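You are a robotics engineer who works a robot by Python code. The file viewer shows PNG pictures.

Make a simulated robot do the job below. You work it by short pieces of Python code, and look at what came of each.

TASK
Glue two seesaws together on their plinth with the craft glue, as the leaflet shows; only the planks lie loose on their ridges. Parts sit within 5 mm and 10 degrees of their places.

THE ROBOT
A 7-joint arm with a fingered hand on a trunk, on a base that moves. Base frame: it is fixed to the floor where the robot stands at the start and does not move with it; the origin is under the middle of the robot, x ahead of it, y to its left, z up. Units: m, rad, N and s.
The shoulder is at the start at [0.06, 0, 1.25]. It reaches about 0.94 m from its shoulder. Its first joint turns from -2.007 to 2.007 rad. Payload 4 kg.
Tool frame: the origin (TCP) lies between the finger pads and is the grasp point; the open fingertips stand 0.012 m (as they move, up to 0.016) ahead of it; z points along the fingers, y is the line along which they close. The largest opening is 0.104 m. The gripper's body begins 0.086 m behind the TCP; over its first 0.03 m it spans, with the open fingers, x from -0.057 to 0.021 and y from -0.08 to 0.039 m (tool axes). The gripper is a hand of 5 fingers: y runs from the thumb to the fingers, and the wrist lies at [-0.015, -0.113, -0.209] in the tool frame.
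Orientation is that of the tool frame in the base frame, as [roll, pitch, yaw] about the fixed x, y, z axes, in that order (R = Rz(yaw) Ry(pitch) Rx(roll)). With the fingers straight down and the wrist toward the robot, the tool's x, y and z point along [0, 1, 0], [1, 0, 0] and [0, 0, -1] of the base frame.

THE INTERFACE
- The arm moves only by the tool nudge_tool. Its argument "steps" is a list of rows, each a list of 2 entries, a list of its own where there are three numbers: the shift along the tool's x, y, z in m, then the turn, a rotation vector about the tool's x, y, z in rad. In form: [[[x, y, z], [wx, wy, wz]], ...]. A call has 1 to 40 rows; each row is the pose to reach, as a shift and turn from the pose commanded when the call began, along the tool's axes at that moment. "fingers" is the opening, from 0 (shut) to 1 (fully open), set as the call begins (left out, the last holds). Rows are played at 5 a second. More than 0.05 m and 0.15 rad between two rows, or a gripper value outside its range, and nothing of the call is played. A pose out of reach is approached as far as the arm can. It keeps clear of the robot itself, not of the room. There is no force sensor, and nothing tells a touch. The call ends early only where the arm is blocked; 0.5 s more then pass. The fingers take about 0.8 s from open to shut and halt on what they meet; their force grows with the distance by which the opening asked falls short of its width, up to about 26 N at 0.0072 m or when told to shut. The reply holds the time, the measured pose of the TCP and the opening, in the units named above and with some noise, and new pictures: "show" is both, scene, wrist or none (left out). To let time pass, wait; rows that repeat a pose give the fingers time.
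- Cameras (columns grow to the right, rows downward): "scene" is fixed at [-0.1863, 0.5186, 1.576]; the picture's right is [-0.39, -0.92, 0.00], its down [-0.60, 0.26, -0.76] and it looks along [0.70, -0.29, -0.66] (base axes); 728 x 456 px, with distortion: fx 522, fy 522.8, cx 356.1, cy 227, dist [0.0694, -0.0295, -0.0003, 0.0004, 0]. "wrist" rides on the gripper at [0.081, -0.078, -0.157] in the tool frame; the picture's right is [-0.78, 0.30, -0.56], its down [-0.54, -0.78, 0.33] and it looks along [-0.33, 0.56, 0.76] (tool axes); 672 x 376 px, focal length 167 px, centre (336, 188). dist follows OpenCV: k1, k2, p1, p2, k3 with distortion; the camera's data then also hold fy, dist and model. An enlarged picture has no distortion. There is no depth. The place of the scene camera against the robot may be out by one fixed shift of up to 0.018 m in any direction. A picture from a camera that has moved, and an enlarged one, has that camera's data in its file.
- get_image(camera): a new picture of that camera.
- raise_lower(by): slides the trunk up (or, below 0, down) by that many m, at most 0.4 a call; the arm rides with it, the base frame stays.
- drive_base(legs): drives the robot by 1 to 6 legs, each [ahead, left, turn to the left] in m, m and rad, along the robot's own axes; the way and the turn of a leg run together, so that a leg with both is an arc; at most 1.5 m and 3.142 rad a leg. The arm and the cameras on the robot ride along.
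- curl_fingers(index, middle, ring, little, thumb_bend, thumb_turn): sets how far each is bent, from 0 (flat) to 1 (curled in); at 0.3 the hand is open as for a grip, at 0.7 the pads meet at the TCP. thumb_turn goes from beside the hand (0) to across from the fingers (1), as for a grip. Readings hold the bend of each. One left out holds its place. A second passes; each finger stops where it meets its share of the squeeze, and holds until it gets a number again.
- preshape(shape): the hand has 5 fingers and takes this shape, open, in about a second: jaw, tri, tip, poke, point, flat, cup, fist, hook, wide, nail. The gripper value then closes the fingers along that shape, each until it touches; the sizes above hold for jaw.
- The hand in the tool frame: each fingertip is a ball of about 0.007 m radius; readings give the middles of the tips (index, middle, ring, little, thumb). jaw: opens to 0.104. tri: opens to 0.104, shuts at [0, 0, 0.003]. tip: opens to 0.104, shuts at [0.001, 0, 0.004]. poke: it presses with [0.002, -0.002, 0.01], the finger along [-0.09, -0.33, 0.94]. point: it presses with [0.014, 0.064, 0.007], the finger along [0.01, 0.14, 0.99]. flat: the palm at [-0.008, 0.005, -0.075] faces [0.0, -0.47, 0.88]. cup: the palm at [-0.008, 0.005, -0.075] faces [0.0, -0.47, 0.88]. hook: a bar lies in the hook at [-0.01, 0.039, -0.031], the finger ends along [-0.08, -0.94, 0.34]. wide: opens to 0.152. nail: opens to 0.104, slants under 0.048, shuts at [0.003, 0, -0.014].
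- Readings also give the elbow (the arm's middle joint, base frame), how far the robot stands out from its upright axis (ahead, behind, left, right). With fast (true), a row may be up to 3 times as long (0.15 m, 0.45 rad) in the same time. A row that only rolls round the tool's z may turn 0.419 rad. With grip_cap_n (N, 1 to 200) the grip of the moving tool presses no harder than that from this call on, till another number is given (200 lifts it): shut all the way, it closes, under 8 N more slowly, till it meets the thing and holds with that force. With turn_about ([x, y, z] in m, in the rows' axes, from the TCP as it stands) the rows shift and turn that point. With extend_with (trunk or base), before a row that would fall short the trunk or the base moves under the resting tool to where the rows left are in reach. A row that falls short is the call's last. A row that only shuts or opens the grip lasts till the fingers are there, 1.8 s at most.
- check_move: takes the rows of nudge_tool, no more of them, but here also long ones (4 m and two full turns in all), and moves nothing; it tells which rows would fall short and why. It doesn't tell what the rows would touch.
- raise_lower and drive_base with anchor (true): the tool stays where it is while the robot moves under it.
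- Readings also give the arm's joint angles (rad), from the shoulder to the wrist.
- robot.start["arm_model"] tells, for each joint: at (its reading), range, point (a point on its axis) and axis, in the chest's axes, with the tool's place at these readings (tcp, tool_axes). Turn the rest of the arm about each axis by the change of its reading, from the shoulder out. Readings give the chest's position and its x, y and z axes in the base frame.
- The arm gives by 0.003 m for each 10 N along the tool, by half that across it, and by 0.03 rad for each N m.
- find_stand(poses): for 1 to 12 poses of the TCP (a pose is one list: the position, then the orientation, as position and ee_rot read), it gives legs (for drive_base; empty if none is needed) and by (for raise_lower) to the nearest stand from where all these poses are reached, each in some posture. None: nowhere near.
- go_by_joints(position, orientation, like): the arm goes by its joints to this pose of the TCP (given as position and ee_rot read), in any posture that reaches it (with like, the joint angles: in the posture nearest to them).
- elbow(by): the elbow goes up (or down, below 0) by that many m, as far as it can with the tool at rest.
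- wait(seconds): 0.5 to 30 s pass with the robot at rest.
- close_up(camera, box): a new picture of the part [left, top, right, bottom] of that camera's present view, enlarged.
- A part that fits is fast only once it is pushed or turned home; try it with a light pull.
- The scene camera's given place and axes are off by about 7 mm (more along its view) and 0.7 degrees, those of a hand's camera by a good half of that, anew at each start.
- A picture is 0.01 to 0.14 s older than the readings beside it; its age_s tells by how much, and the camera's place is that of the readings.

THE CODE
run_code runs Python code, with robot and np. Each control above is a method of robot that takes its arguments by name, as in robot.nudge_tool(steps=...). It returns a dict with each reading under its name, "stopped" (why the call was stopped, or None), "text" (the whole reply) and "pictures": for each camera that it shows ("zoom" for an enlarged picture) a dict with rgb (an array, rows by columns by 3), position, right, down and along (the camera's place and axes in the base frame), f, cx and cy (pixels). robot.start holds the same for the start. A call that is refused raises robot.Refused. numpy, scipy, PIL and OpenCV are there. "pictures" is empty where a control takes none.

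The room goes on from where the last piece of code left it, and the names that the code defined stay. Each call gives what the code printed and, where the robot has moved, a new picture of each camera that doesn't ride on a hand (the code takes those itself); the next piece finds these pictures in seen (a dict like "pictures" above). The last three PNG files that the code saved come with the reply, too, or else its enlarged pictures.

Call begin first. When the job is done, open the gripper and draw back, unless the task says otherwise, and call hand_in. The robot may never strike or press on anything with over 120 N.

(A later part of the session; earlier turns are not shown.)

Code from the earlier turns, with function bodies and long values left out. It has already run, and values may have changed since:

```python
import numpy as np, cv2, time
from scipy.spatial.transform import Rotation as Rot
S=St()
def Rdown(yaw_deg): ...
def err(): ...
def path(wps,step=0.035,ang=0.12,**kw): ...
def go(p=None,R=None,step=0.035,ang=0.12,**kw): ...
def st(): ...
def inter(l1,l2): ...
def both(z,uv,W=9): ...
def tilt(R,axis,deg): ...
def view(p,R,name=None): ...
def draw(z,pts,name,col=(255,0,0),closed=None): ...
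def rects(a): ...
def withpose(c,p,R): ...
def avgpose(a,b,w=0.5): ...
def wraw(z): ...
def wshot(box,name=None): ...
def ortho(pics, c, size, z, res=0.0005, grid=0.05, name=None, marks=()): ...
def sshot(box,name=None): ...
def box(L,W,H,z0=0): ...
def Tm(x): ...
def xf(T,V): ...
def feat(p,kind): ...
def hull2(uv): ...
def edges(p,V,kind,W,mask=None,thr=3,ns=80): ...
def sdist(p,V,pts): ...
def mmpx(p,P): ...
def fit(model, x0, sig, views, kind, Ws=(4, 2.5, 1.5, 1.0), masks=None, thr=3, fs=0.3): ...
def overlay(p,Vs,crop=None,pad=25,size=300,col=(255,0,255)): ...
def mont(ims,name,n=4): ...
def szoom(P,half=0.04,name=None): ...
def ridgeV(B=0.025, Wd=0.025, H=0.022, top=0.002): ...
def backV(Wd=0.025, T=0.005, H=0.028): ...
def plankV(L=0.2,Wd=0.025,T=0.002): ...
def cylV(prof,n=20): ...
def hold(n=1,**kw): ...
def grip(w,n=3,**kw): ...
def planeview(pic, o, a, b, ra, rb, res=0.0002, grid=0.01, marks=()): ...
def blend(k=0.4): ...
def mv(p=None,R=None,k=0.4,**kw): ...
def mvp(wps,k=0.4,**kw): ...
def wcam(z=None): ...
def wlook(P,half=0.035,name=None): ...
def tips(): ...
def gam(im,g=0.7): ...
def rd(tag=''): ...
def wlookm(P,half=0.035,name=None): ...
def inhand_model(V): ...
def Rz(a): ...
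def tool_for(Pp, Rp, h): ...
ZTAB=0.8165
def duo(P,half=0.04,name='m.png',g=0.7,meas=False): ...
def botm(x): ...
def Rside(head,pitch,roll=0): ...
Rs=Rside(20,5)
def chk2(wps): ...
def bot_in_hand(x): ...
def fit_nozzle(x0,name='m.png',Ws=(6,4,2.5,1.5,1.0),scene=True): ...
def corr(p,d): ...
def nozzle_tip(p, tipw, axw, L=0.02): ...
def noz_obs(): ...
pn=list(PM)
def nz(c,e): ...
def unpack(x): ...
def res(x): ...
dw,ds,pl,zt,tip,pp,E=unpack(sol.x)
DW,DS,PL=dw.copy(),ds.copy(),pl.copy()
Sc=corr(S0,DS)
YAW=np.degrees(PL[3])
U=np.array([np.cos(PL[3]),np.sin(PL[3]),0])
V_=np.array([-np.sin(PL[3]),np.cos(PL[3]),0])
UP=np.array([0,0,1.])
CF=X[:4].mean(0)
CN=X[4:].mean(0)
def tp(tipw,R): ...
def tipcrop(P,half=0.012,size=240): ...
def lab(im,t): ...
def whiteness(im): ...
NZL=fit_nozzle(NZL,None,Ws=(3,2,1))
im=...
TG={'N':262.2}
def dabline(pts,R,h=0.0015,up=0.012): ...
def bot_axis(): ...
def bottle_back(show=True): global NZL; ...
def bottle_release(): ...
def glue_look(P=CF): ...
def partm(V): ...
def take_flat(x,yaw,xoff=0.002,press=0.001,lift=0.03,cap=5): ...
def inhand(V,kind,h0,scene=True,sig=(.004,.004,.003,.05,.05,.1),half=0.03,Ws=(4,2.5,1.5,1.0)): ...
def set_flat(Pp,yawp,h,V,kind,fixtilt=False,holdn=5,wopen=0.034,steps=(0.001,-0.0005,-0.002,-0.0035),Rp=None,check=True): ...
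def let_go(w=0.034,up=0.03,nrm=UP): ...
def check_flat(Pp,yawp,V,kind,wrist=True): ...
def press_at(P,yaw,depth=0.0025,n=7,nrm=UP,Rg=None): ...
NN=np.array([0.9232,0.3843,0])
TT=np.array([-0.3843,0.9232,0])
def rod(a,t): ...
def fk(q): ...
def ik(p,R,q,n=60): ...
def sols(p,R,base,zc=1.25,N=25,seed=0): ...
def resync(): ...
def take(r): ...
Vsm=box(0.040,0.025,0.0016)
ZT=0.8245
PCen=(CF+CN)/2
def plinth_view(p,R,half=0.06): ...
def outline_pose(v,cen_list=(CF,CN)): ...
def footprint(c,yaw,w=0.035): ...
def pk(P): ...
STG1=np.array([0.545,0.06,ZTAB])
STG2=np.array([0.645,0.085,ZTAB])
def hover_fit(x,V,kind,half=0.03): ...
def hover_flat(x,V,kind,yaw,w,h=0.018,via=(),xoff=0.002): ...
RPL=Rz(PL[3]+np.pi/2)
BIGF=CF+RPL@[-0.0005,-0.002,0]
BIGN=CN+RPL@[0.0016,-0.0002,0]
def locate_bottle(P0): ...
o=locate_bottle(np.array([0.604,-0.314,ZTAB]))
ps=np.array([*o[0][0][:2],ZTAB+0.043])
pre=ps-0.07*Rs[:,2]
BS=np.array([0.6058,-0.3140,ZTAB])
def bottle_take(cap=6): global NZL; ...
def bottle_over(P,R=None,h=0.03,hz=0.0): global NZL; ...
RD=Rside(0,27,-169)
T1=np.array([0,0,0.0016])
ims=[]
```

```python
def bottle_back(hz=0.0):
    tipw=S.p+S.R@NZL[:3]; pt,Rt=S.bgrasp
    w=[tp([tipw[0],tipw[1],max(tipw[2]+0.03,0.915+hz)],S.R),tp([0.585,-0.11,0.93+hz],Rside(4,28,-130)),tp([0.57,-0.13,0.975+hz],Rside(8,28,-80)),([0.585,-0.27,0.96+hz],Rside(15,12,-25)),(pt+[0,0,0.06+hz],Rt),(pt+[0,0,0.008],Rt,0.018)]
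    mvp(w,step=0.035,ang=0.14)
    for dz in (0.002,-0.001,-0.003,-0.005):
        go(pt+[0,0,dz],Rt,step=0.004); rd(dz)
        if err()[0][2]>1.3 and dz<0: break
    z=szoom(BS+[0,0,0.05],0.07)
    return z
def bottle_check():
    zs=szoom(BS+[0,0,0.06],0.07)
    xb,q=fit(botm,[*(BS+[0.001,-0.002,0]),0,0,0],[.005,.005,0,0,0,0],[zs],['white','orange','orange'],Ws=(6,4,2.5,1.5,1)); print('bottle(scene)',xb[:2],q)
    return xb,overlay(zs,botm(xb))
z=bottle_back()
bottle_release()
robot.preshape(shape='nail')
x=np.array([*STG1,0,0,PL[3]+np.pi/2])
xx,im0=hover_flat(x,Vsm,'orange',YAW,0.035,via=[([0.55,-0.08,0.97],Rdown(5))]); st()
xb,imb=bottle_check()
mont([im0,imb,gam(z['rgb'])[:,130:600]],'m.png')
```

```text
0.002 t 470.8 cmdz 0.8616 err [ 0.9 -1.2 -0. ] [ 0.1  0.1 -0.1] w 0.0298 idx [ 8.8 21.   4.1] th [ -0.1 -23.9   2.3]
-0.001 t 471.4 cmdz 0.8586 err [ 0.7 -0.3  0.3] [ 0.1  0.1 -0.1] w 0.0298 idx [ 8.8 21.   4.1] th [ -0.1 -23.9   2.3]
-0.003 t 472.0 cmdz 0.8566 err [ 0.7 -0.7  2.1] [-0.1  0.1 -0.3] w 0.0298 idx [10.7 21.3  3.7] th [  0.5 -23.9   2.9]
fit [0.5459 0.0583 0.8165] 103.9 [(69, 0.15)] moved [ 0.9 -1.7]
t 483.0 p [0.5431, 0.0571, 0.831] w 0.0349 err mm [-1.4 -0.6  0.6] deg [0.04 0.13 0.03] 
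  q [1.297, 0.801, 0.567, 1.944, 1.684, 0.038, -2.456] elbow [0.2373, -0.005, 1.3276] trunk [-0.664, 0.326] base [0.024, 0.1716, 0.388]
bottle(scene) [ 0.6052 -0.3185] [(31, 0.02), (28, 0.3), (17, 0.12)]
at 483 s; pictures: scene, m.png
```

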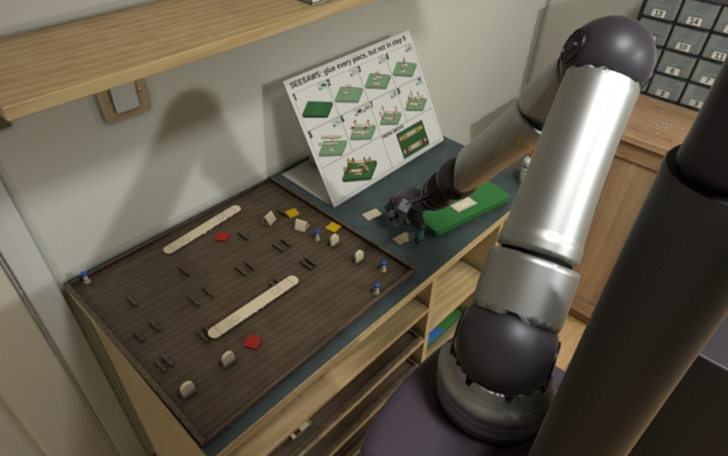

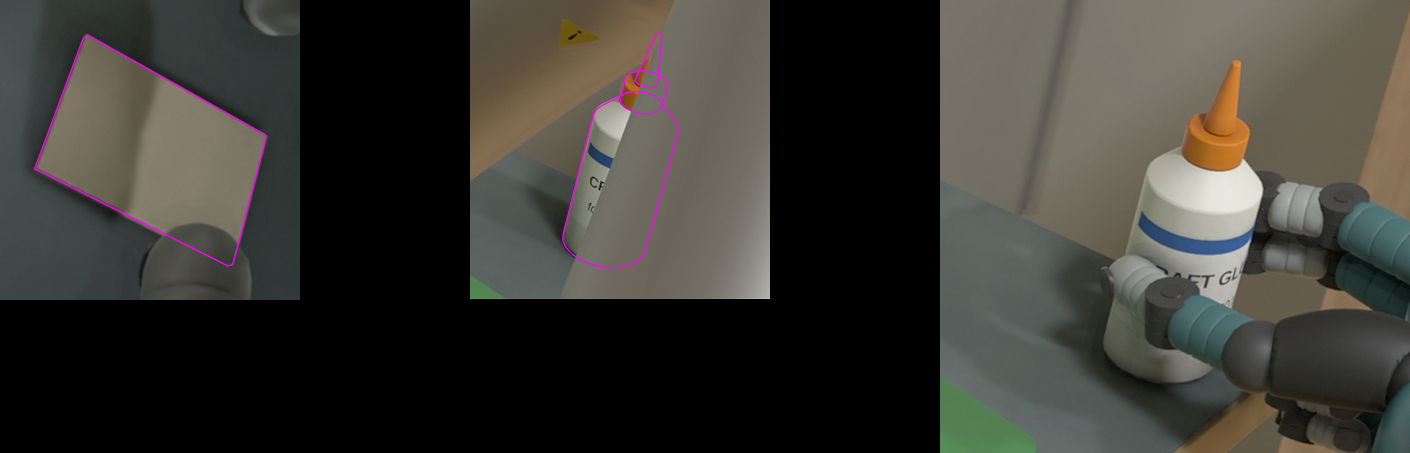

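```python
def place_small(xx,target):
    take_flat(xx,np.degrees(xx[5])-90,lift=0.024,press=0.0012)
    assert S.r['gripper_width']>0.014
    mvp([(S.p+[0,0,0.04],S.R),(target+[0,0,0.04],Rdown(YAW)),(target+[0,0,0.008],Rdown(YAW),0.015)],step=0.045); mv()
    h,ims=inhand(Vsm,'orange',[0.002,0.002,0.004,0,0,0],sig=(.003,.003,.002,.03,.03,.06),Ws=(3,2,1.5,1))
    return h,ims
SMN=(BIGN+CN)/2+T1; SMF=(BIGF+CF)/2+T1
h,ims=place_small(xx,SMN)
mont(ims,'m.png')
```

```text
down t 484.3 cmdz 0.8108 err [-0.9  1.   3.5] [ 0.1  0.2 -0. ] w 0.0356 idx [  1.1  23.4 -14.9] th [  1.1 -25.1 -14.3]
shut t 485.4 cmdz 0.8108 err [2.1 1.7 0.5] [ 0.1 -0.   0.1] w 0.0251 idx [  2.9  14.8 -14. ] th [  1.7 -22.7 -15.2]
up t 487.4 cmdz 0.8348 err [-0. -1.  1.] [0.1 0.3 0.1] w 0.0184 idx [  4.   14.1 -12.3] th [  2.3 -21.9 -13.9]
in hand [2.9 2.4 3.2] [-0.5  1.5 -1.4] [(45, 0.13), (54, 0.11)]
at 490 s; pictures: scene, m.png
```

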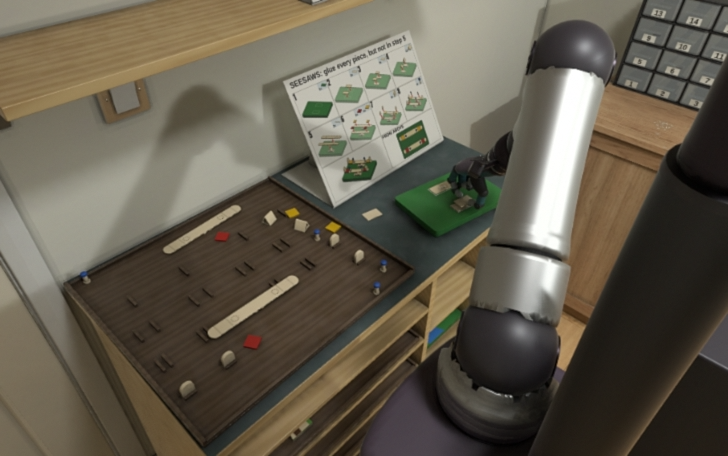

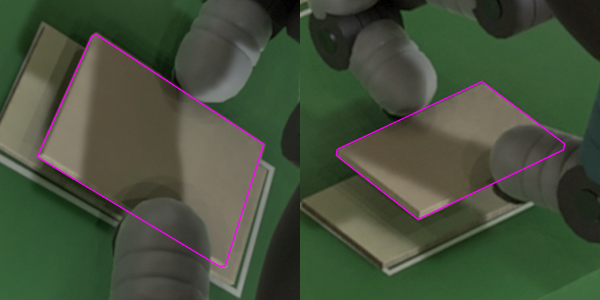

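```python
pt,Rt=set_flat(SMN,YAW+90,h,Vsm,'orange',holdn=3,check=False,steps=(0.001,-0.0005,-0.002,-0.0035)); let_go(up=0.012)
press_at(SMN+T1,YAW,depth=0.003,n=5); TG['N3set']=S.r['clock']
za=szoom(CN,0.025)
x=np.array([*STG2,0,0,PL[3]+np.pi/2])
xx,im0=hover_flat(x,Vsm,'orange',YAW,0.035,via=[(S.p+[0,0,0.02],S.R)])
h,ims=place_small(xx,SMF)
mont([im0]+ims+[gam(za['rgb'])[70:370,214:514]],'m.png')
```

```text
0.001 t 491.7 cmdz 0.8412 err [-0.7 -0.5  0.4] [ 0.1 -0.1  0.1] w 0.0184 idx [  2.7  14.9 -13.3] th [  0.4 -21.6 -15.2]
-0.0005 t 492.3 cmdz 0.8397 err [ 0.3 -0.7  0.2] [ 0.1 -0.1  0.1] w 0.0184 idx [  2.7  14.9 -13.3] th [  0.4 -21.6 -15.2]
-0.002 t 492.6 cmdz 0.8382 err [ 0.3 -0.6  1.5] [-0.  -0.2  0.1] w 0.0185 idx [  2.7  14.9 -13.3] th [  0.4 -21.6 -15.2]
press t 497.9 cmdz 0.8375 err [1.5 2.1 0.8] [ 0.2 -0.  -0. ] w 0.0068 idx [  2.9  10.6 -14.6] th [  2.  -10.6 -15.8]
fit [0.6468 0.0841 0.8165] 99.3 [(68, 0.1)] moved [ 1.8 -0.9]
down t 502.3 cmdz 0.8108 err [0.8 0.4 1.8] [ 0.1 -0.  -0.1] w 0.0343 idx [  1.8  23.8 -13.8] th [  2.3 -25.4 -15.5]
shut t 503.3 cmdz 0.8108 err [1.6 0.3 2.8] [ 0.1 -0.  -0.1] w 0.021 idx [  3.2  15.8 -13.9] th [  2.6 -20.2 -14.2]
up t 504.4 cmdz 0.8348 err [ 0.1 -0.4 -0.9] [0.1 0.1 0. ] w 0.0185 idx [  3.1  15.8 -12.2] th [  2.1 -18.2 -14. ]
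in hand [ 3.6 -0.1  4.6] [0.1 1.1 0.1] [(40, 0.09), (53, 0.07)]
at 507 s; pictures: scene, m.png
```

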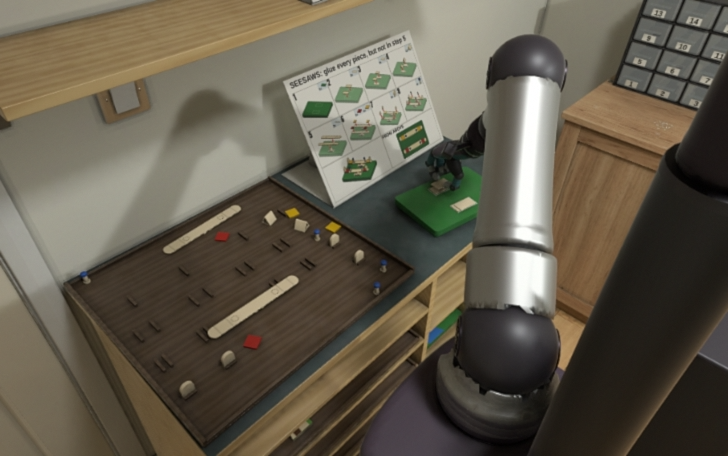

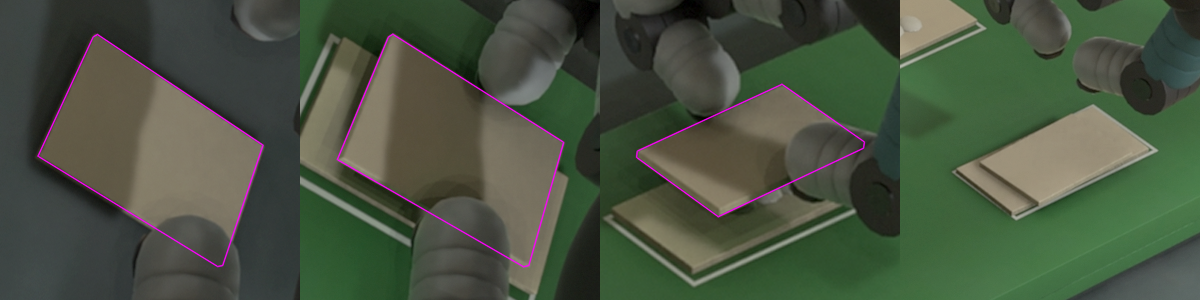

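```python
pt,Rt=set_flat(SMF,YAW+90,h,Vsm,'orange',holdn=3,check=False,steps=(0.001,-0.0005,-0.002,-0.0035)); let_go(up=0.012)
press_at(SMF+T1,YAW,depth=0.0045,n=5); TG['F3set']=S.r['clock']
press_at(SMN+T1,YAW,depth=0.0045,n=5)
mv(S.p+[0,0,0.06])
vB=plinth_view([0.60,-0.17,0.95],Rdown(-75),0.055)
vA=plinth_view([0.61,-0.19,0.93],Rdown(5),0.055)
vS=szoom(PCen,0.04)
def rectmarks(C_,L,W): return xf((C_,RPL),np.array([[-L/2,-W/2,0],[L/2,-W/2,0],[L/2,W/2,0],[-L/2,W/2,0]]))
ims=[]
for C_ in (CF,CN):
    for v in (vA,vB,vS):
        ims.append(planeview(v,C_+2*T1,-V_,-U,(-0.035,0.035),(-0.02,0.02),0.00015,grid=0.005))
mont(ims,'m.png',3); print(TG)
```

```text
0.001 t 508.6 cmdz 0.8398 err [0.7 0.7 0.6] [-0.3  0.   0.1] w 0.0184 idx [  3.1  15.8 -12.2] th [  2.1 -18.2 -14. ]
-0.0005 t 509.1 cmdz 0.8383 err [ 0.4  0.7 -0.4] [-0.2  0.1  0.1] w 0.0184 idx [  3.1  15.8 -12.2] th [  2.1 -18.2 -14. ]
-0.002 t 509.3 cmdz 0.8368 err [0.5 0.7 0.9] [-0.3  0.   0.1] w 0.0184 idx [  3.1  15.8 -12.2] th [  2.1 -18.2 -14. ]
-0.0035 t 509.8 cmdz 0.8353 err [0.8 0.3 3.8] [-0.3  0.   0.1] w 0.019 idx [  3.1  15.8 -12.2] th [  2.1 -18.2 -14. ]
press t 517.4 cmdz 0.8360 err [-2.  -0.4  3.1] [-0.1 -0.2 -0. ] w 0.0067 idx [  3.7  10.7 -13.6] th [  1.7 -11.3 -15.5]
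press t 521.9 cmdz 0.8360 err [-0.1 -0.8  3.8] [-0.2 -0.1  0.1] w 0.0067 idx [  2.8   9.4 -14.1] th [  2.8  -9.6 -15. ]
{'N': 262.2, 'F': 272.3, 'N_set': 302.5, 'F_set': 339.0, 'N3': 459.9, 'F3': 463.9, 'N3set': 499.0, 'F3set': 518.5}
at 531 s; pictures: scene, m.png
```

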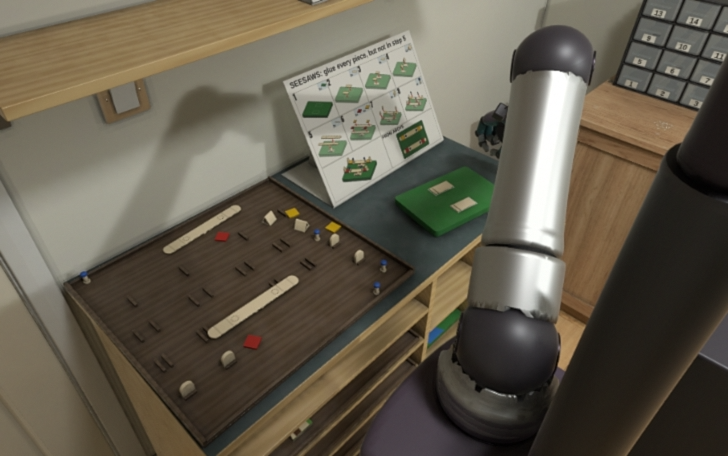

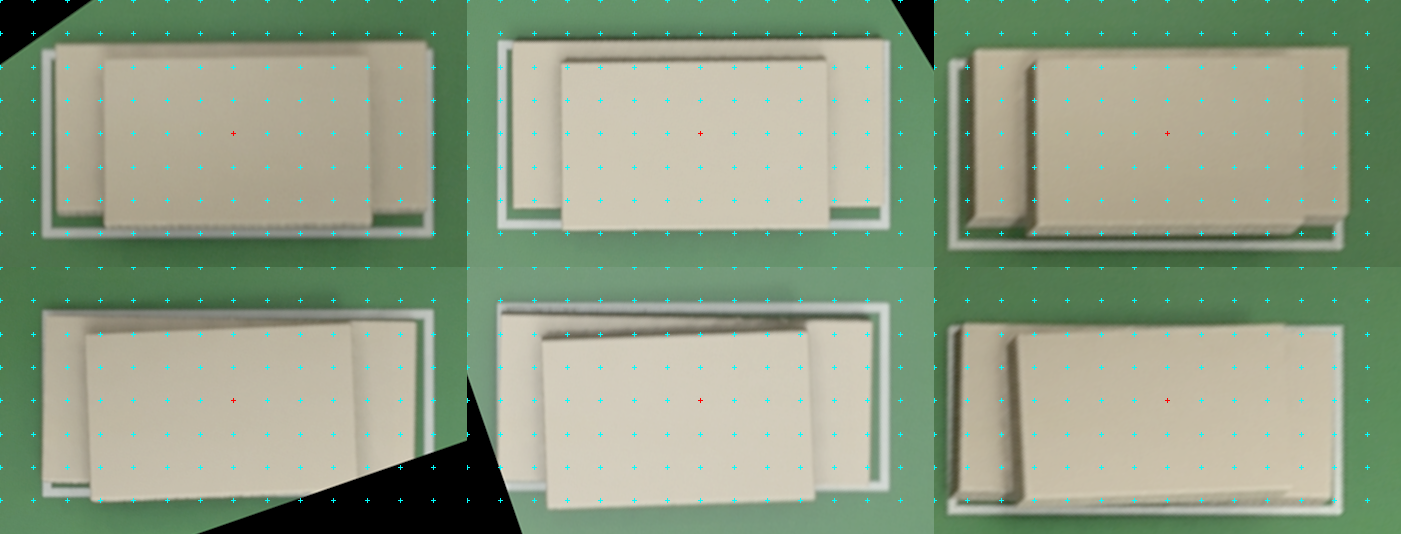

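```python
mv([0.58,0.0,0.96],Rdown(5),step=0.045); robot.preshape(shape='tip')
mv([0.70,0.20,0.93],Rdown(5),step=0.045,fingers=0.034/0.104); mv(); st()
Vrid=ridgeV(0.025,0.025,0.0205,0.002)
zw=wlook([0.69,0.275,ZT+0.005],0.06); zs=szoom([0.69,0.275,ZT+0.005],0.05)
XR={}
for n_ in ('rid1','rid2'):
    x=np.array([*pp[pn.index(n_)][:2],ZT,0,0,pp[pn.index(n_)][2]])
    XR[n_],q=fit(partm(Vrid),x,[.005,.005,0,0,0,.08],[zw],'wood',Ws=(6,4,2,1)); print(n_,XR[n_][:2],np.degrees(XR[n_][5]),q)
def circ(c,r): return np.array([[c[0]+r*np.cos(t),c[1]+r*np.sin(t),0] for t in np.linspace(0,2*np.pi,24)])
def tipfoot(c,yaw,w): 
    Rg=Rdown(yaw); return [circ(np.array(c)+Rg@[0,s*(w/2+0.008),0],0.008) for s in (1,-1)]
mk=tipfoot(XR['rid1'][:3],np.degrees(XR['rid1'][5])-90,0.033)+tipfoot(XR['rid2'][:3],np.degrees(XR['rid2'][5])+90,0.033)
o=ortho([zw],(0.68,0.265),(0.16,0.18),ZT+0.006,0.0003,grid=0.02,marks=mk)
mont([o,gam(zs['rgb'])],'m.png')
```

```text
t 536.7 p [0.6976, 0.2005, 0.9301] w 0.0356 err mm [-0.8  0.2  0. ] deg [-0.06 -0.   -0.04] 
  q [0.206, 0.724, -0.309, 1.518, 0.764, 0.358, -0.717] elbow [0.308, 0.2331, 1.3465] trunk [-0.664, 0.326] base [0.024, 0.1715, 0.388]
rid1 [0.7128 0.3118] 39.8412158627996 [(80, 0.09)]
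rid2 [0.6611 0.2511] -46.62502253221943 [(80, 0.14)]
at 537 s; pictures: scene, m.png
```

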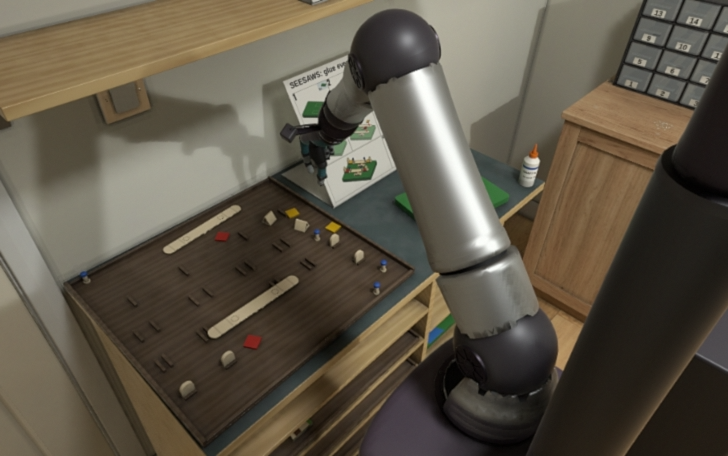

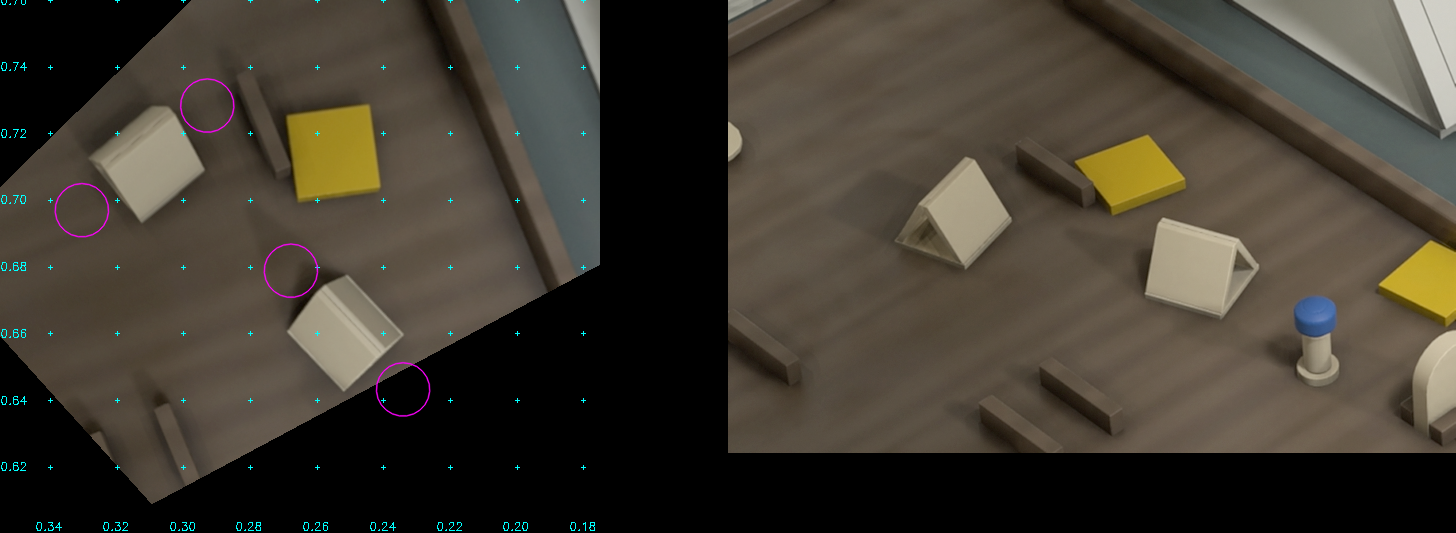

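```python
HR=0.015
def hover_tip(x,V,kind,yaw,w,hg,h=0.03,via=(),half=0.03):
    Rg=Rdown(yaw); tgt=np.array(x[:3])+[0,0,hg]
    mvp(list(via)+[(tgt+[0,0,h+0.035],Rg),(tgt+[0,0,h],Rg,0.03)],step=0.045,ang=0.14,fingers=w/0.104); mv()
    return hover_fit(x,V,kind,half)
def take_tip(x,yaw,hg,cap=4,lift=0.03,yoff=0.0007):
    Rg=Rdown(yaw); tgt=np.array(x[:3])+[0,0,hg]+Rg[:,1]*yoff
    go(tgt,Rg,step=0.008); rd('down'); z0=wlook(np.array(x[:3])+[0,0,0.01],0.03)
    hold(2,fingers=0.0,grip_cap_n=cap); hold(1); rd('shut')
    go(S.p+[0,0,lift],step=0.008); rd('up'); return z0
x=XR['rid1']; y1=np.degrees(x[5])-90
print(chk2([(x[:3]+[0,0,0.08],Rdown(y1)),(x[:3]+[0,0,HR],Rdown(y1))]))
xx,im0=hover_tip(x,Vrid,'wood',y1,0.033,HR); st()
z0=take_tip(xx,np.degrees(xx[5])-90,HR)
h,ims=inhand(Vrid,'wood',[0,0,-HR,0,0,0],scene=False,sig=(.003,.003,.002,.1,.15,.1))
mont([im0,gam(z0['rgb'])[38:338,186:486]]+ims,'m.png')
```

```text
every row is in reach
fit [0.7108 0.3116 0.8245] 39.5 [(69, 0.15)] moved [-1.9 -0.2]
t 540.0 p [0.7133, 0.3118, 0.8701] w 0.0349 err mm [ 0.2 -0.   0.2] deg [ 0.04  0.06 -0.03] 
  q [-0.497, 1.328, -1.183, 1.18, 0.672, 0.862, 0.925] elbow [0.2952, 0.4524, 1.1675] trunk [-0.664, 0.326] base [0.024, 0.1715, 0.388]
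down t 541.3 cmdz 0.8395 err [ 0.9  0.3 -0.2] [0.1 0.2 0.3] w 0.0349 idx [-0.5 23.7  4.1] th [  0.3 -24.5   3.3]
shut t 543.2 cmdz 0.8395 err [ 0.8  0.4 -0.2] [0.1 0.2 0.3] w 0.0181 idx [ 0.5 16.1  4.3] th [  0.2 -16.9   3.5]
up t 544.6 cmdz 0.8695 err [-0.7  0.5 -0.8] [0.  0.3 0.4] w 0.0181 idx [ 0.5 16.1  4.3] th [  0.2 -16.9   3.5]
in hand [ -1.5  -1.8 -14.7] [-1.6  3.1  1. ] [(55, 0.03)]
at 545 s; pictures: scene, m.png
```

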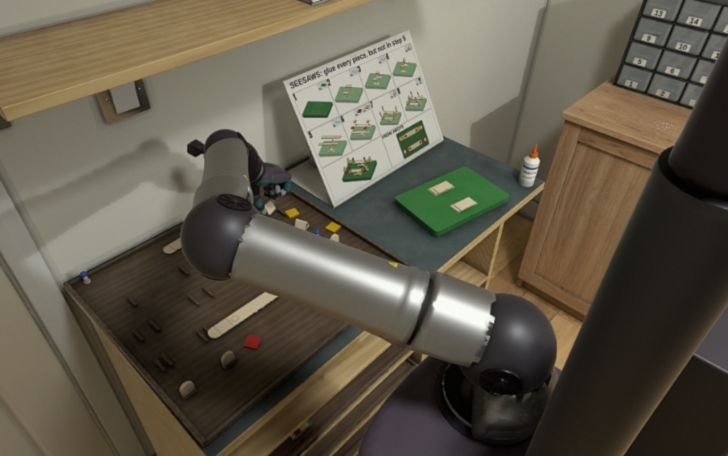

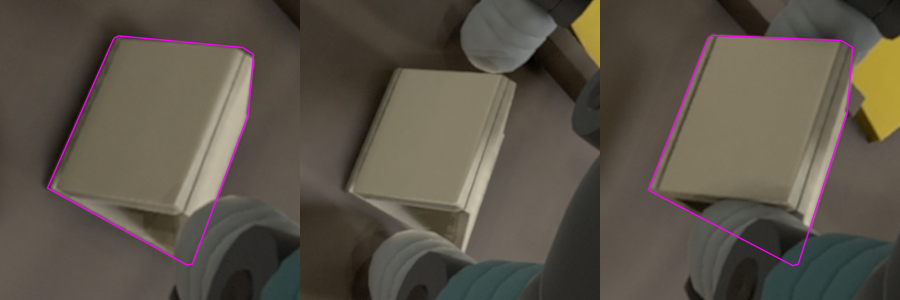

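```python
mvp([(S.p+[0,0,0.05],S.R),([0.62,0.2,0.93],Rdown(-10)),(STG1+[0,0,0.07],Rdown(YAW)),(STG1+[0,0,0.024],Rdown(YAW),0.015)],step=0.04,ang=0.14); mv(); st()
print(h)
h,ims=inhand(Vrid,'orange',[0,0,-HR,0,0,np.pi/2],sig=(.003,.003,.003,.1,.15,.1))
h2,ims2=inhand(Vrid,'orange',[0,0,-HR,0,0,0],sig=(.003,.003,.003,.1,.15,.1))
mont(ims+ims2,'m.png')
```

```text
t 549.5 p [0.545, 0.0609, 0.8401] w 0.0181 err mm [-0.   0.3 -0.2] deg [0.06 0.02 0.02] 
  q [1.335, 0.799, 0.625, 1.946, 0.621, 0.014, -1.401] elbow [0.2252, -0.0137, 1.3293] trunk [-0.664, 0.326] base [0.024, 0.1715, 0.388]
[-0.0015 -0.0018 -0.0147 -0.028   0.0545  0.018 ]
in hand [ -1.6  -2.3 -15.2] [-1.8  4.6 90.9] [(26, 0.04), (27, 0.08)]
in hand [ -1.5  -1.9 -15.1] [-1.5  2.3  0.3] [(61, 0.16), (57, 0.19)]
at 550 s; pictures: scene, m.png
```

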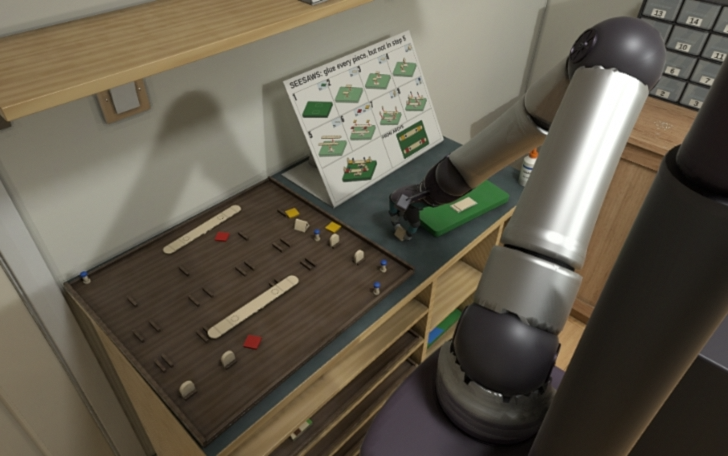

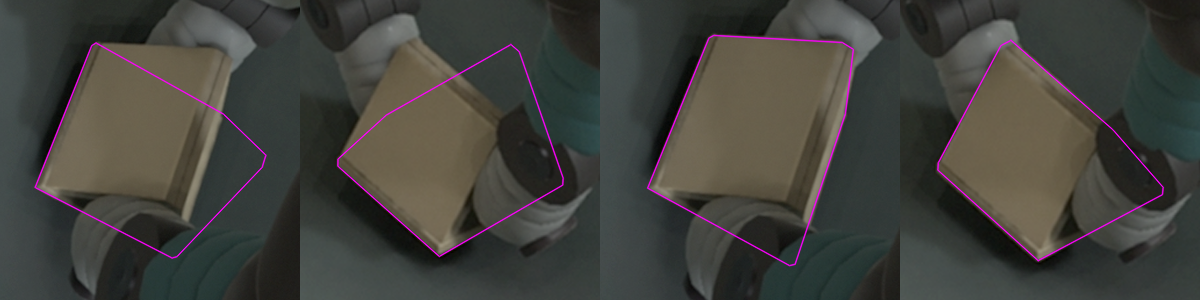

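```python
h=h2
pt,Rt=set_flat(STG1,YAW+90,h,Vrid,'orange',holdn=1,check=False,steps=(0.001,-0.0005,-0.002,-0.0035),fixtilt=False)
def off_scene(Pp,Rpart,V,kind,z=None,sig=(.003,.003,.06),Ws=(4,3,2,1)):
    z=z or szoom(Pp,0.03); m=lambda y:[xf((np.array(Pp)+Rpart@[y[0],y[1],0],Rpart@Rz(y[2])),V)]
    y,q=fit(m,[0,0,0],sig,[z],kind,Ws=Ws,thr=2); print('  off along,across',(y[:2]*1000).round(1),np.degrees(y[2]).round(1),q); return y,overlay(z,m(y))
y0,i0=off_scene(STG1,RPL,Vrid,'orange')
e=err()[0][2]
if e>1.0: go(S.p+UP*(e-0.3)/1000)
y1_,i1=off_scene(STG1,RPL,Vrid,'orange')
grip(0.036,2); y2,i2=off_scene(STG1,RPL,Vrid,'orange')
mv(S.p+[0,0,0.04],step=0.012); y3,i3=off_scene(STG1,RPL,Vrid,'orange'); y4,i4=off_scene(STG1,RPL,Vrid,'orange',wlook(STG1+[0,0,0.008],0.03))
mont([i0,i1,i2,i3,i4],'m.png',5)
```

```text
0.001 t 550.7 cmdz 0.8326 err [ 0.2 -0.6 -0.7] [ 0.2 -0.  -0.1] w 0.0181 idx [ 1.3 14.7  4. ] th [  0.2 -16.9   3.5]
-0.0005 t 551.1 cmdz 0.8311 err [ 0.3 -0.6  0.6] [ 0.2 -0.  -0.1] w 0.0182 idx [ 1.3 14.7  4. ] th [  0.2 -16.9   3.5]
-0.002 t 551.4 cmdz 0.8296 err [ 0.5 -0.5  2. ] [ 0.2 -0.1 -0.1] w 0.0185 idx [ 1.3 14.7  4. ] th [  0.2 -16.9   3.5]
  off along,across [-0.6 -1.1] 0.3 [(56, 0.08)]
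  off along,across [-0.7 -1.1] 0.4 [(55, 0.09)]
  off along,across [-1.   0.1] 0.6 [(58, 0.09)]
  off along,across [-1.   0.2] 0.2 [(80, 0.09)]
  off along,across [-1.   1.1] -0.3 [(80, 0.19)]
at 555 s; pictures: scene, m.png
```

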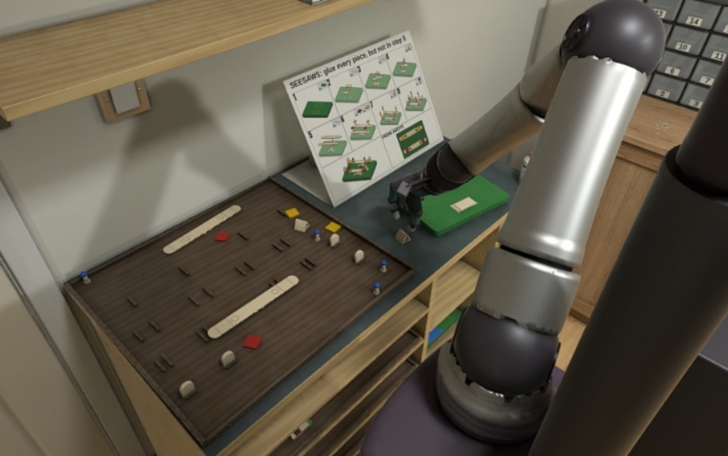

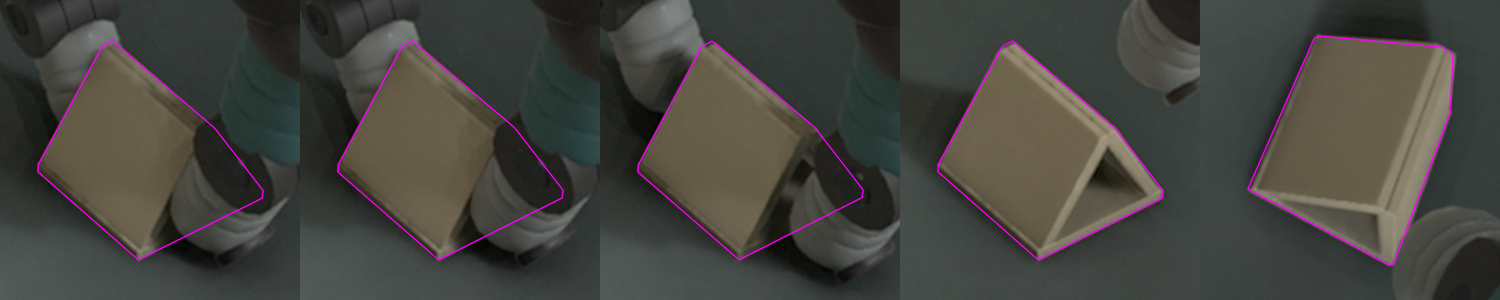

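```python
XR['rid1']=np.array([*(STG1+RPL@[-0.001,0.0006,0]),0,0,PL[3]+np.pi/2])
def bottle_find():
    global BS
    mvp([([S.p[0],S.p[1],max(S.p[2],0.97)],S.R),([0.56,-0.33,0.99],Rdown(5))],step=0.045,ang=0.14); robot.preshape(shape='tri'); mv()
    o=locate_bottle(BS.copy()); a,b=o[0][0][:2],o[1][0][:2]+[-0.001,0.0022]
    assert np.linalg.norm(a-b)<0.004
    BS=np.array([*((a+b)/2),ZTAB]); print('edge gap',NN@BS-0.403)
bottle_find(); bottle_take()
SMFa=CF-0.0013*U+2*T1; SMNa=CN-0.0023*U+0.0023*V_+2*T1
RIDF=(SMFa+CF+2*T1)/2; RIDN=(SMNa+CN+2*T1)/2
bottle_over(RIDN)
```

```text
bottle [ 0.6035 -0.3161] [(72, 0.21), (72, 0.23), (73, 0.17)]
bottle [ 0.6052 -0.3184] [(61, 0.29), (70, 0.28), (73, 0.1)]
edge gap 0.03300113993545106
t 564.6 p [0.5373, -0.3403, 0.8648] w 0.0618 err mm [-0.1  0.  -0.5] deg [-0.05 -0.22  0.19] 
  q [1.731, 1.398, 0.328, 1.161, 1.909, 0.96, -1.22] elbow [0.1588, -0.143, 1.1429] trunk [-0.664, 0.326] base [0.024, 0.1715, 0.388]
shut t 569.6 cmdz 0.8593 err [ 1.6 -1.2 -0.7] [ 0.1  0.1 -0.2] w 0.0305 idx [ 8.5 22.2  4.9] th [  0.3 -23.9   2.7]
t 577.1 p [0.6055, -0.1225, 0.9349] w 0.0292 err mm [ 0.5 -1.  -0.1] deg [-0.06  0.01 -0.01] 
  q [1.888, 1.353, 1.094, 1.356, 0.321, 0.88, -3.012] elbow [0.1043, -0.152, 1.1608] trunk [-0.664, 0.326] base [0.024, 0.1715, 0.388]
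tip in tool [73.4 -1.7 -9. ] [3.9 0.6] [(69, 0.24), (60, 0.12), (32, 0.17), (67, 0.14)] tip world [ 0.5641 -0.1092  0.8746]
at 577 s; pictures: scene, n.png
```

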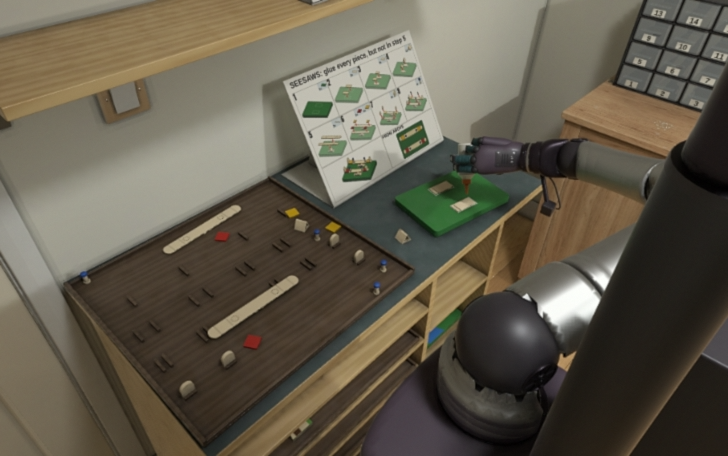

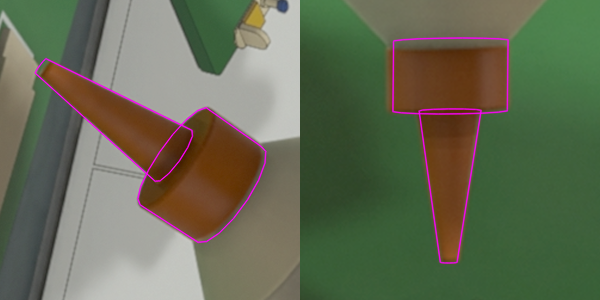

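```python
ims=[]
dabline([RIDN-0.004*V_,RIDN+0.006*V_],RD,h=0.001); TG['N4']=S.r['clock']; ims.append(lab(tipcrop(RIDN,0.025),'N')); rd()
dabline([RIDF-0.004*V_,RIDF+0.006*V_],RD,h=0.001); TG['F4']=S.r['clock']; ims.append(lab(tipcrop(RIDF,0.025),'F')); st()
mont(ims,'m.png',6)
```

```text
t 580.0 cmdz 0.9175 err [ 0.1 -0.9 -0.5] [-0.2  0.2  0.1] w 0.0293 idx [ 8.5 21.   4. ] th [  0.3 -23.9   2.7]
t 583.8 p [0.6835, -0.1012, 0.9195] w 0.0293 err mm [0.9 0.6 2. ] deg [-0.19  0.18  0.08] 
  q [1.695, 1.45, 1.14, 1.171, 0.239, 0.833, -2.929] elbow [0.1708, -0.1447, 1.1262] trunk [-0.664, 0.326] base [0.024, 0.1715, 0.388]
at 584 s; pictures: scene, m.png
```

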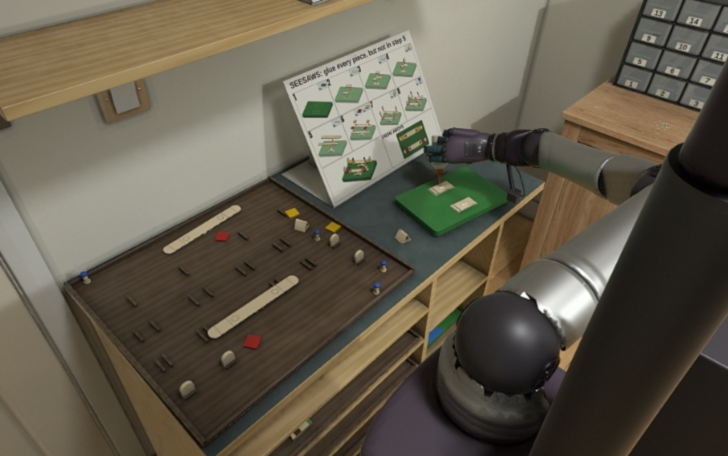

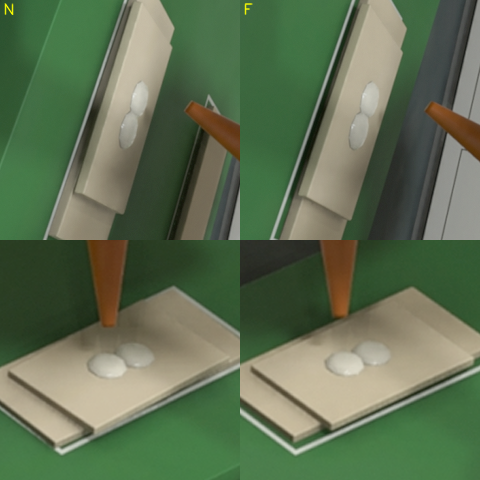

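```python
def bottle_home(hz=0.0):
    global BS
    sh=np.clip(0.036-(NN@BS-0.403),-0.003,0.005)*NN+0.002*TT
    S.bgrasp=(S.bgrasp[0]+sh,S.bgrasp[1]); BS=BS+sh-0.0015*NN-0.0015*TT
    z=bottle_back(hz); bottle_release(); return z
def set_part(Pp,Rpart,h,V,kind,bias=0.001,steps=(0.001,-0.0005,-0.002,-0.0035),fixtilt=False,tol=0.0012):
    h0=np.array(h,float).copy()
    if not fixtilt: h0[3:5]=0
    pt,Rt=tool_for(Pp,Rpart,h0); nrm=Rpart[:,2]; aim=np.array(Pp)+Rt[:,1]*bias; pt=pt+Rt[:,1]*bias
    mv(pt+nrm*0.004,Rt,step=0.008,k=0.25)
    for dz in steps:
        go(pt+nrm*dz,Rt,step=0.004); rd(dz)
        if err()[0]@nrm>1.2: break
    y,im=off_scene(aim,Rpart,V,kind)
    return y,im
def correct(y,Rpart,pivot=None):
    nrm=Rpart[:,2]; e=max(0,err()[0]@nrm/1000); d=-(Rpart@[y[0],y[1],0]); p0=S.p.copy()
    Rn=Rot.from_rotvec(-y[2]*nrm).as_matrix()@S.R
    path([(p0+nrm*(e+0.0003),S.R),(p0+d+nrm*(e+0.0003),Rn),(p0+d+nrm*(e+0.0003),Rn),(p0+d,Rn)]); rd('corr')
z=bottle_home()
robot.preshape(shape='tip')
xx,im0=hover_tip(XR['rid1'],Vrid,'orange',YAW,0.035,HR,via=[([0.55,-0.08,0.97],Rdown(5))])
def carry_ridge(xx,target,yaw):
    z0=take_tip(xx,yaw,HR,lift=0.024); assert 0.014<S.r['gripper_width']<0.026
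    mvp([([S.p[0],S.p[1],0.915],S.R),(target+[0,0,0.07],Rdown(YAW)),(target+[0,0,0.025],Rdown(YAW),0.02)],step=0.045,ang=0.14); mv()
    return inhand(Vrid,'orange',[0,0,-HR,0,0,0],scene=False,sig=(.003,.003,0.0005,.04,.06,.06))
h,ims=carry_ridge(xx,RIDF,np.degrees(xx[5])-90)
y,im=set_part(RIDF,RPL,h,Vrid,'orange')
mont([im0]+ims+[im],'m.png')
```

```text
0.002 t 590.9 cmdz 0.8613 err [0.2 0.  1.6] [-0.2  0.  -0.1] w 0.0292 idx [ 8.5 21.   4. ] th [  0.3 -23.9   2.7]
-0.001 t 591.7 cmdz 0.8583 err [ 0.6 -0.6  1. ] [-0.2  0.  -0.1] w 0.0292 idx [ 8.5 21.   4. ] th [  0.3 -23.9   2.7]
-0.003 t 592.1 cmdz 0.8563 err [0.4 0.  2.4] [-0.1 -0.1 -0.1] w 0.0292 idx [ 8.5 21.   4. ] th [  0.3 -23.9   2.7]
fit [0.5442 0.0585 0.8165] 100.6 [(74, 0.19)] moved [-0.4 -0.4]
down t 605.7 cmdz 0.8315 err [-0.   2.2  0.4] [ 0.2 -0.2  0.3] w 0.0345 idx [-0.1 24.7  4.1] th [  0.  -26.2   2.8]
shut t 607.5 cmdz 0.8315 err [0.9 1.  1.2] [ 0.  -0.3  0.4] w 0.0103 idx [-0.2 14.6  5.1] th [  0.1 -14.4   4. ]
up t 608.7 cmdz 0.8555 err [ 0.2 -0.2 -0.2] [ 0.  -0.1  0.4] w 0.0095 idx [-0.2 14.6  5.1] th [  0.4 -16.2   4.4]
Traceback (most recent call last):
  File "code98", line 28, in <module>
    h,ims=carry_ridge(xx,RIDF,np.degrees(xx[5])-90)
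          ~~~~~~~~~~~^^^^^^^^^^^^^^^^^^^^^^^^^^^^^^
  File "code98", line 25, in carry_ridge
    z0=take_tip(xx,yaw,HR,lift=0.024); assert 0.014<S.r['gripper_width']<0.026
                                              ^^^^^^^^^^^^^^^^^^^^^^^^^^^^^^^^
AssertionError
at 609 s; pictures: scene, 863_zoom.png, 871_zoom.png, 873_zoom.png
```

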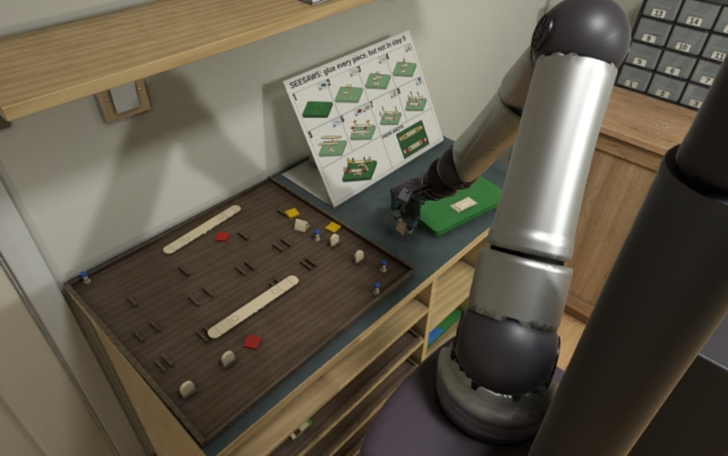

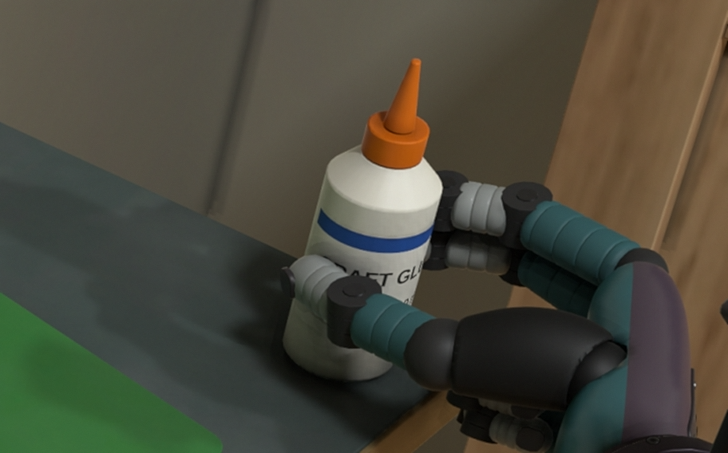

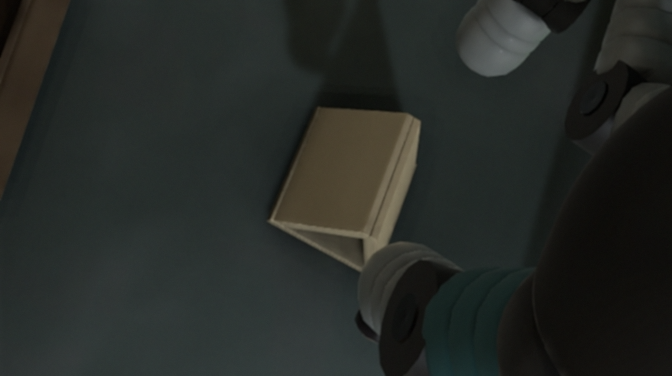

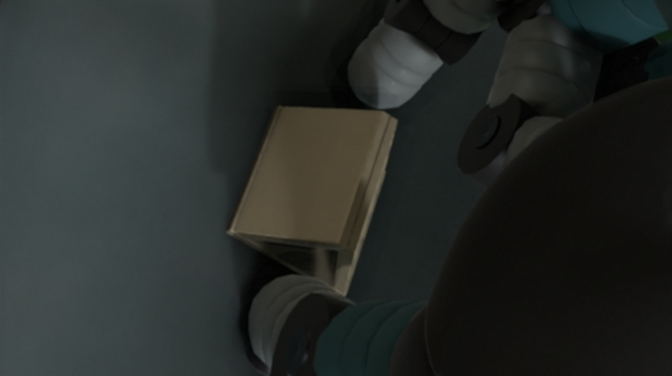

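```python
h,ims=inhand(Vrid,'orange',[0,0,-HR+0.002,0,0,0],scene=True,sig=(.003,.003,0.003,.1,.15,.1))
mont(ims,'m.png'); print(S.r['text'][:400])
```

```text
in hand [ -1.2  -1.1 -13.3] [0.8 1.9 0.1] [(60, 0.1), (56, 0.07)]
clock: 608.7
position: [0.5451, 0.0584, 0.8553]
ee_rot: [3.139, 0.0, 1.763]
gripper_width: 0.0095
shape: tip
bend: [0.62, 0.98, 0.99, 1.0, 0.66, 1.0]
fingertips: [[-0.0002, 0.0146, 0.0051], [-0.0092, -0.0042, -0.0552], [-0.0253, -0.0058, -0.0622], [-0.0375, -0.0072, -0.0683], [0.0004, -0.0162, 0.0044]]
joint angles: [1.154, 0.688, 0.394, 1.948, 1.358, 0.162, -2.025]
elbow: [0.2403, 0.036, 1.3536]
at 609 s; pictures: m.png
```

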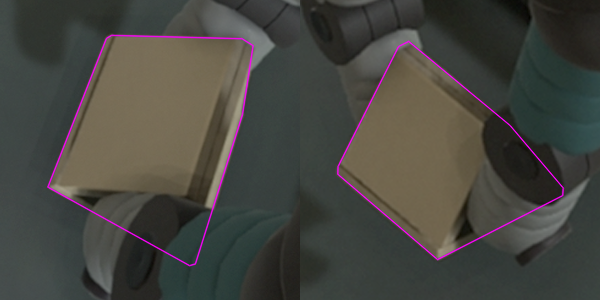

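```python
mvp([([S.p[0],S.p[1],0.915],S.R),(RIDF+[0,0,0.07],Rdown(YAW)),(RIDF+[0,0,0.025],Rdown(YAW),0.02)],step=0.045,ang=0.14)
y,im=set_part(RIDF,RPL,h,Vrid,'orange'); TG['F4set']=S.r['clock']
zs=szoom(RIDF,0.02)
mont([im,gam(zs['rgb'])],'m.png')
```

```text
0.001 t 613.3 cmdz 0.8593 err [ 0.8 -0.7  1.6] [ 0.1 -0.   0. ] w 0.0095 idx [-0.2 14.6  5.1] th [  0.4 -16.2   4.4]
  off along,across [-2.2 -2.8] 1.1 [(53, 0.1)]
at 613 s; pictures: scene, m.png
```

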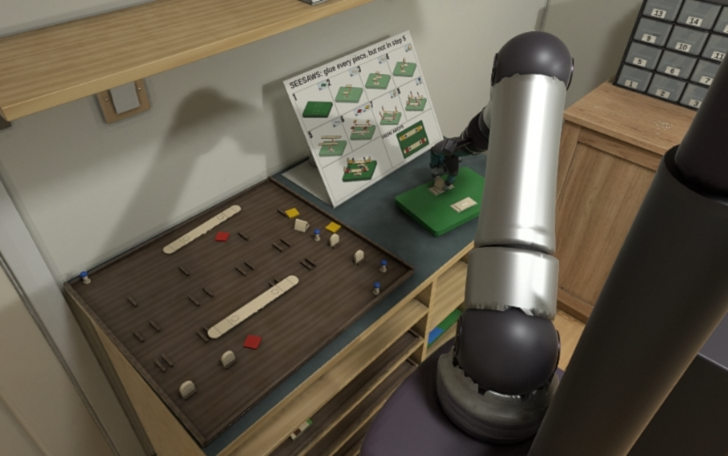

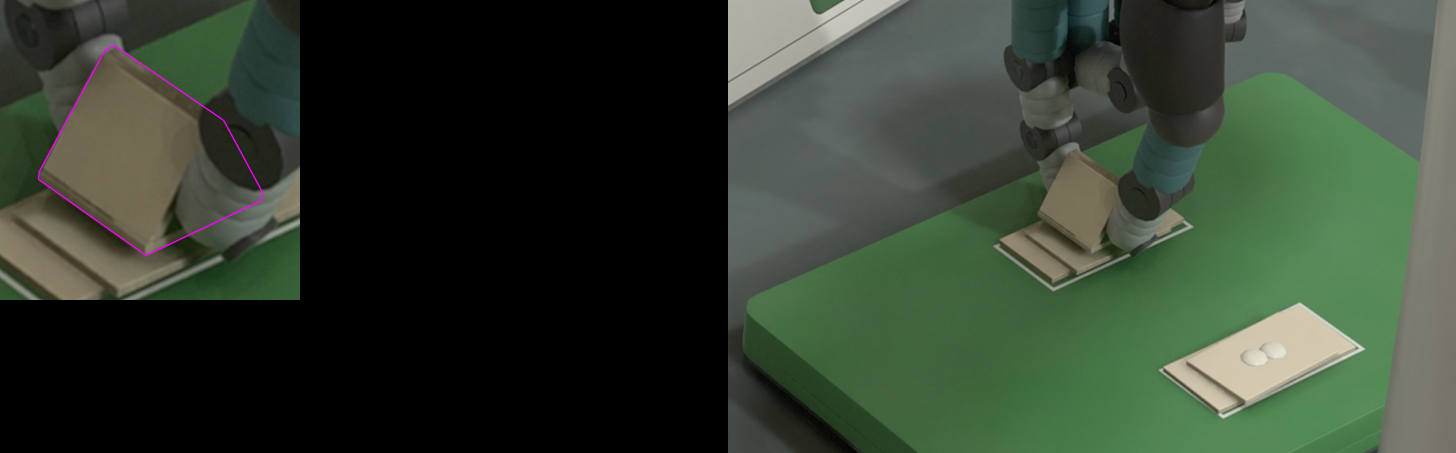

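```python
def descend(aim,Rpart,V,kind,y=None,step=0.0013,nmax=6,verbose=True):
    nrm=Rpart[:,2]; d=np.array(aim)-Sc['position']; par=Rpart[:,:2].T@(d/abs(d@nrm))  # apparent shift per unit height
    if y is None: y,im=off_scene(aim,Rpart,V,kind)
    for i in range(nmax):
        go(S.p-nrm*step); y2,im=off_scene(aim,Rpart,V,kind)
        went=(y[:2]-y2[:2])@par/(par@par); y=y2; print('  went %.2f of %.1f, err %.1f'%(went*1000,step*1000,err()[0]@nrm))
        if went<0.45*step or err()[0]@nrm>3.5: break
    return y,im
aim=RIDF+U*0.001
y,im=descend(aim,RPL,Vrid,'orange',y)
mont([im],'m.png')
```

```text
off along,across [-0.9 -1.5] 1.9 [(47, 0.12)]
  went 1.32 of 1.3, err 0.6
  off along,across [ 0.  -0.8] 2.7 [(36, 0.11)]
  went 0.83 of 1.3, err 1.9
  off along,across [ 0.1 -0.1] 1.3 [(34, 0.06)]
  went 0.35 of 1.3, err 1.8
at 615 s; pictures: scene, m.png
```

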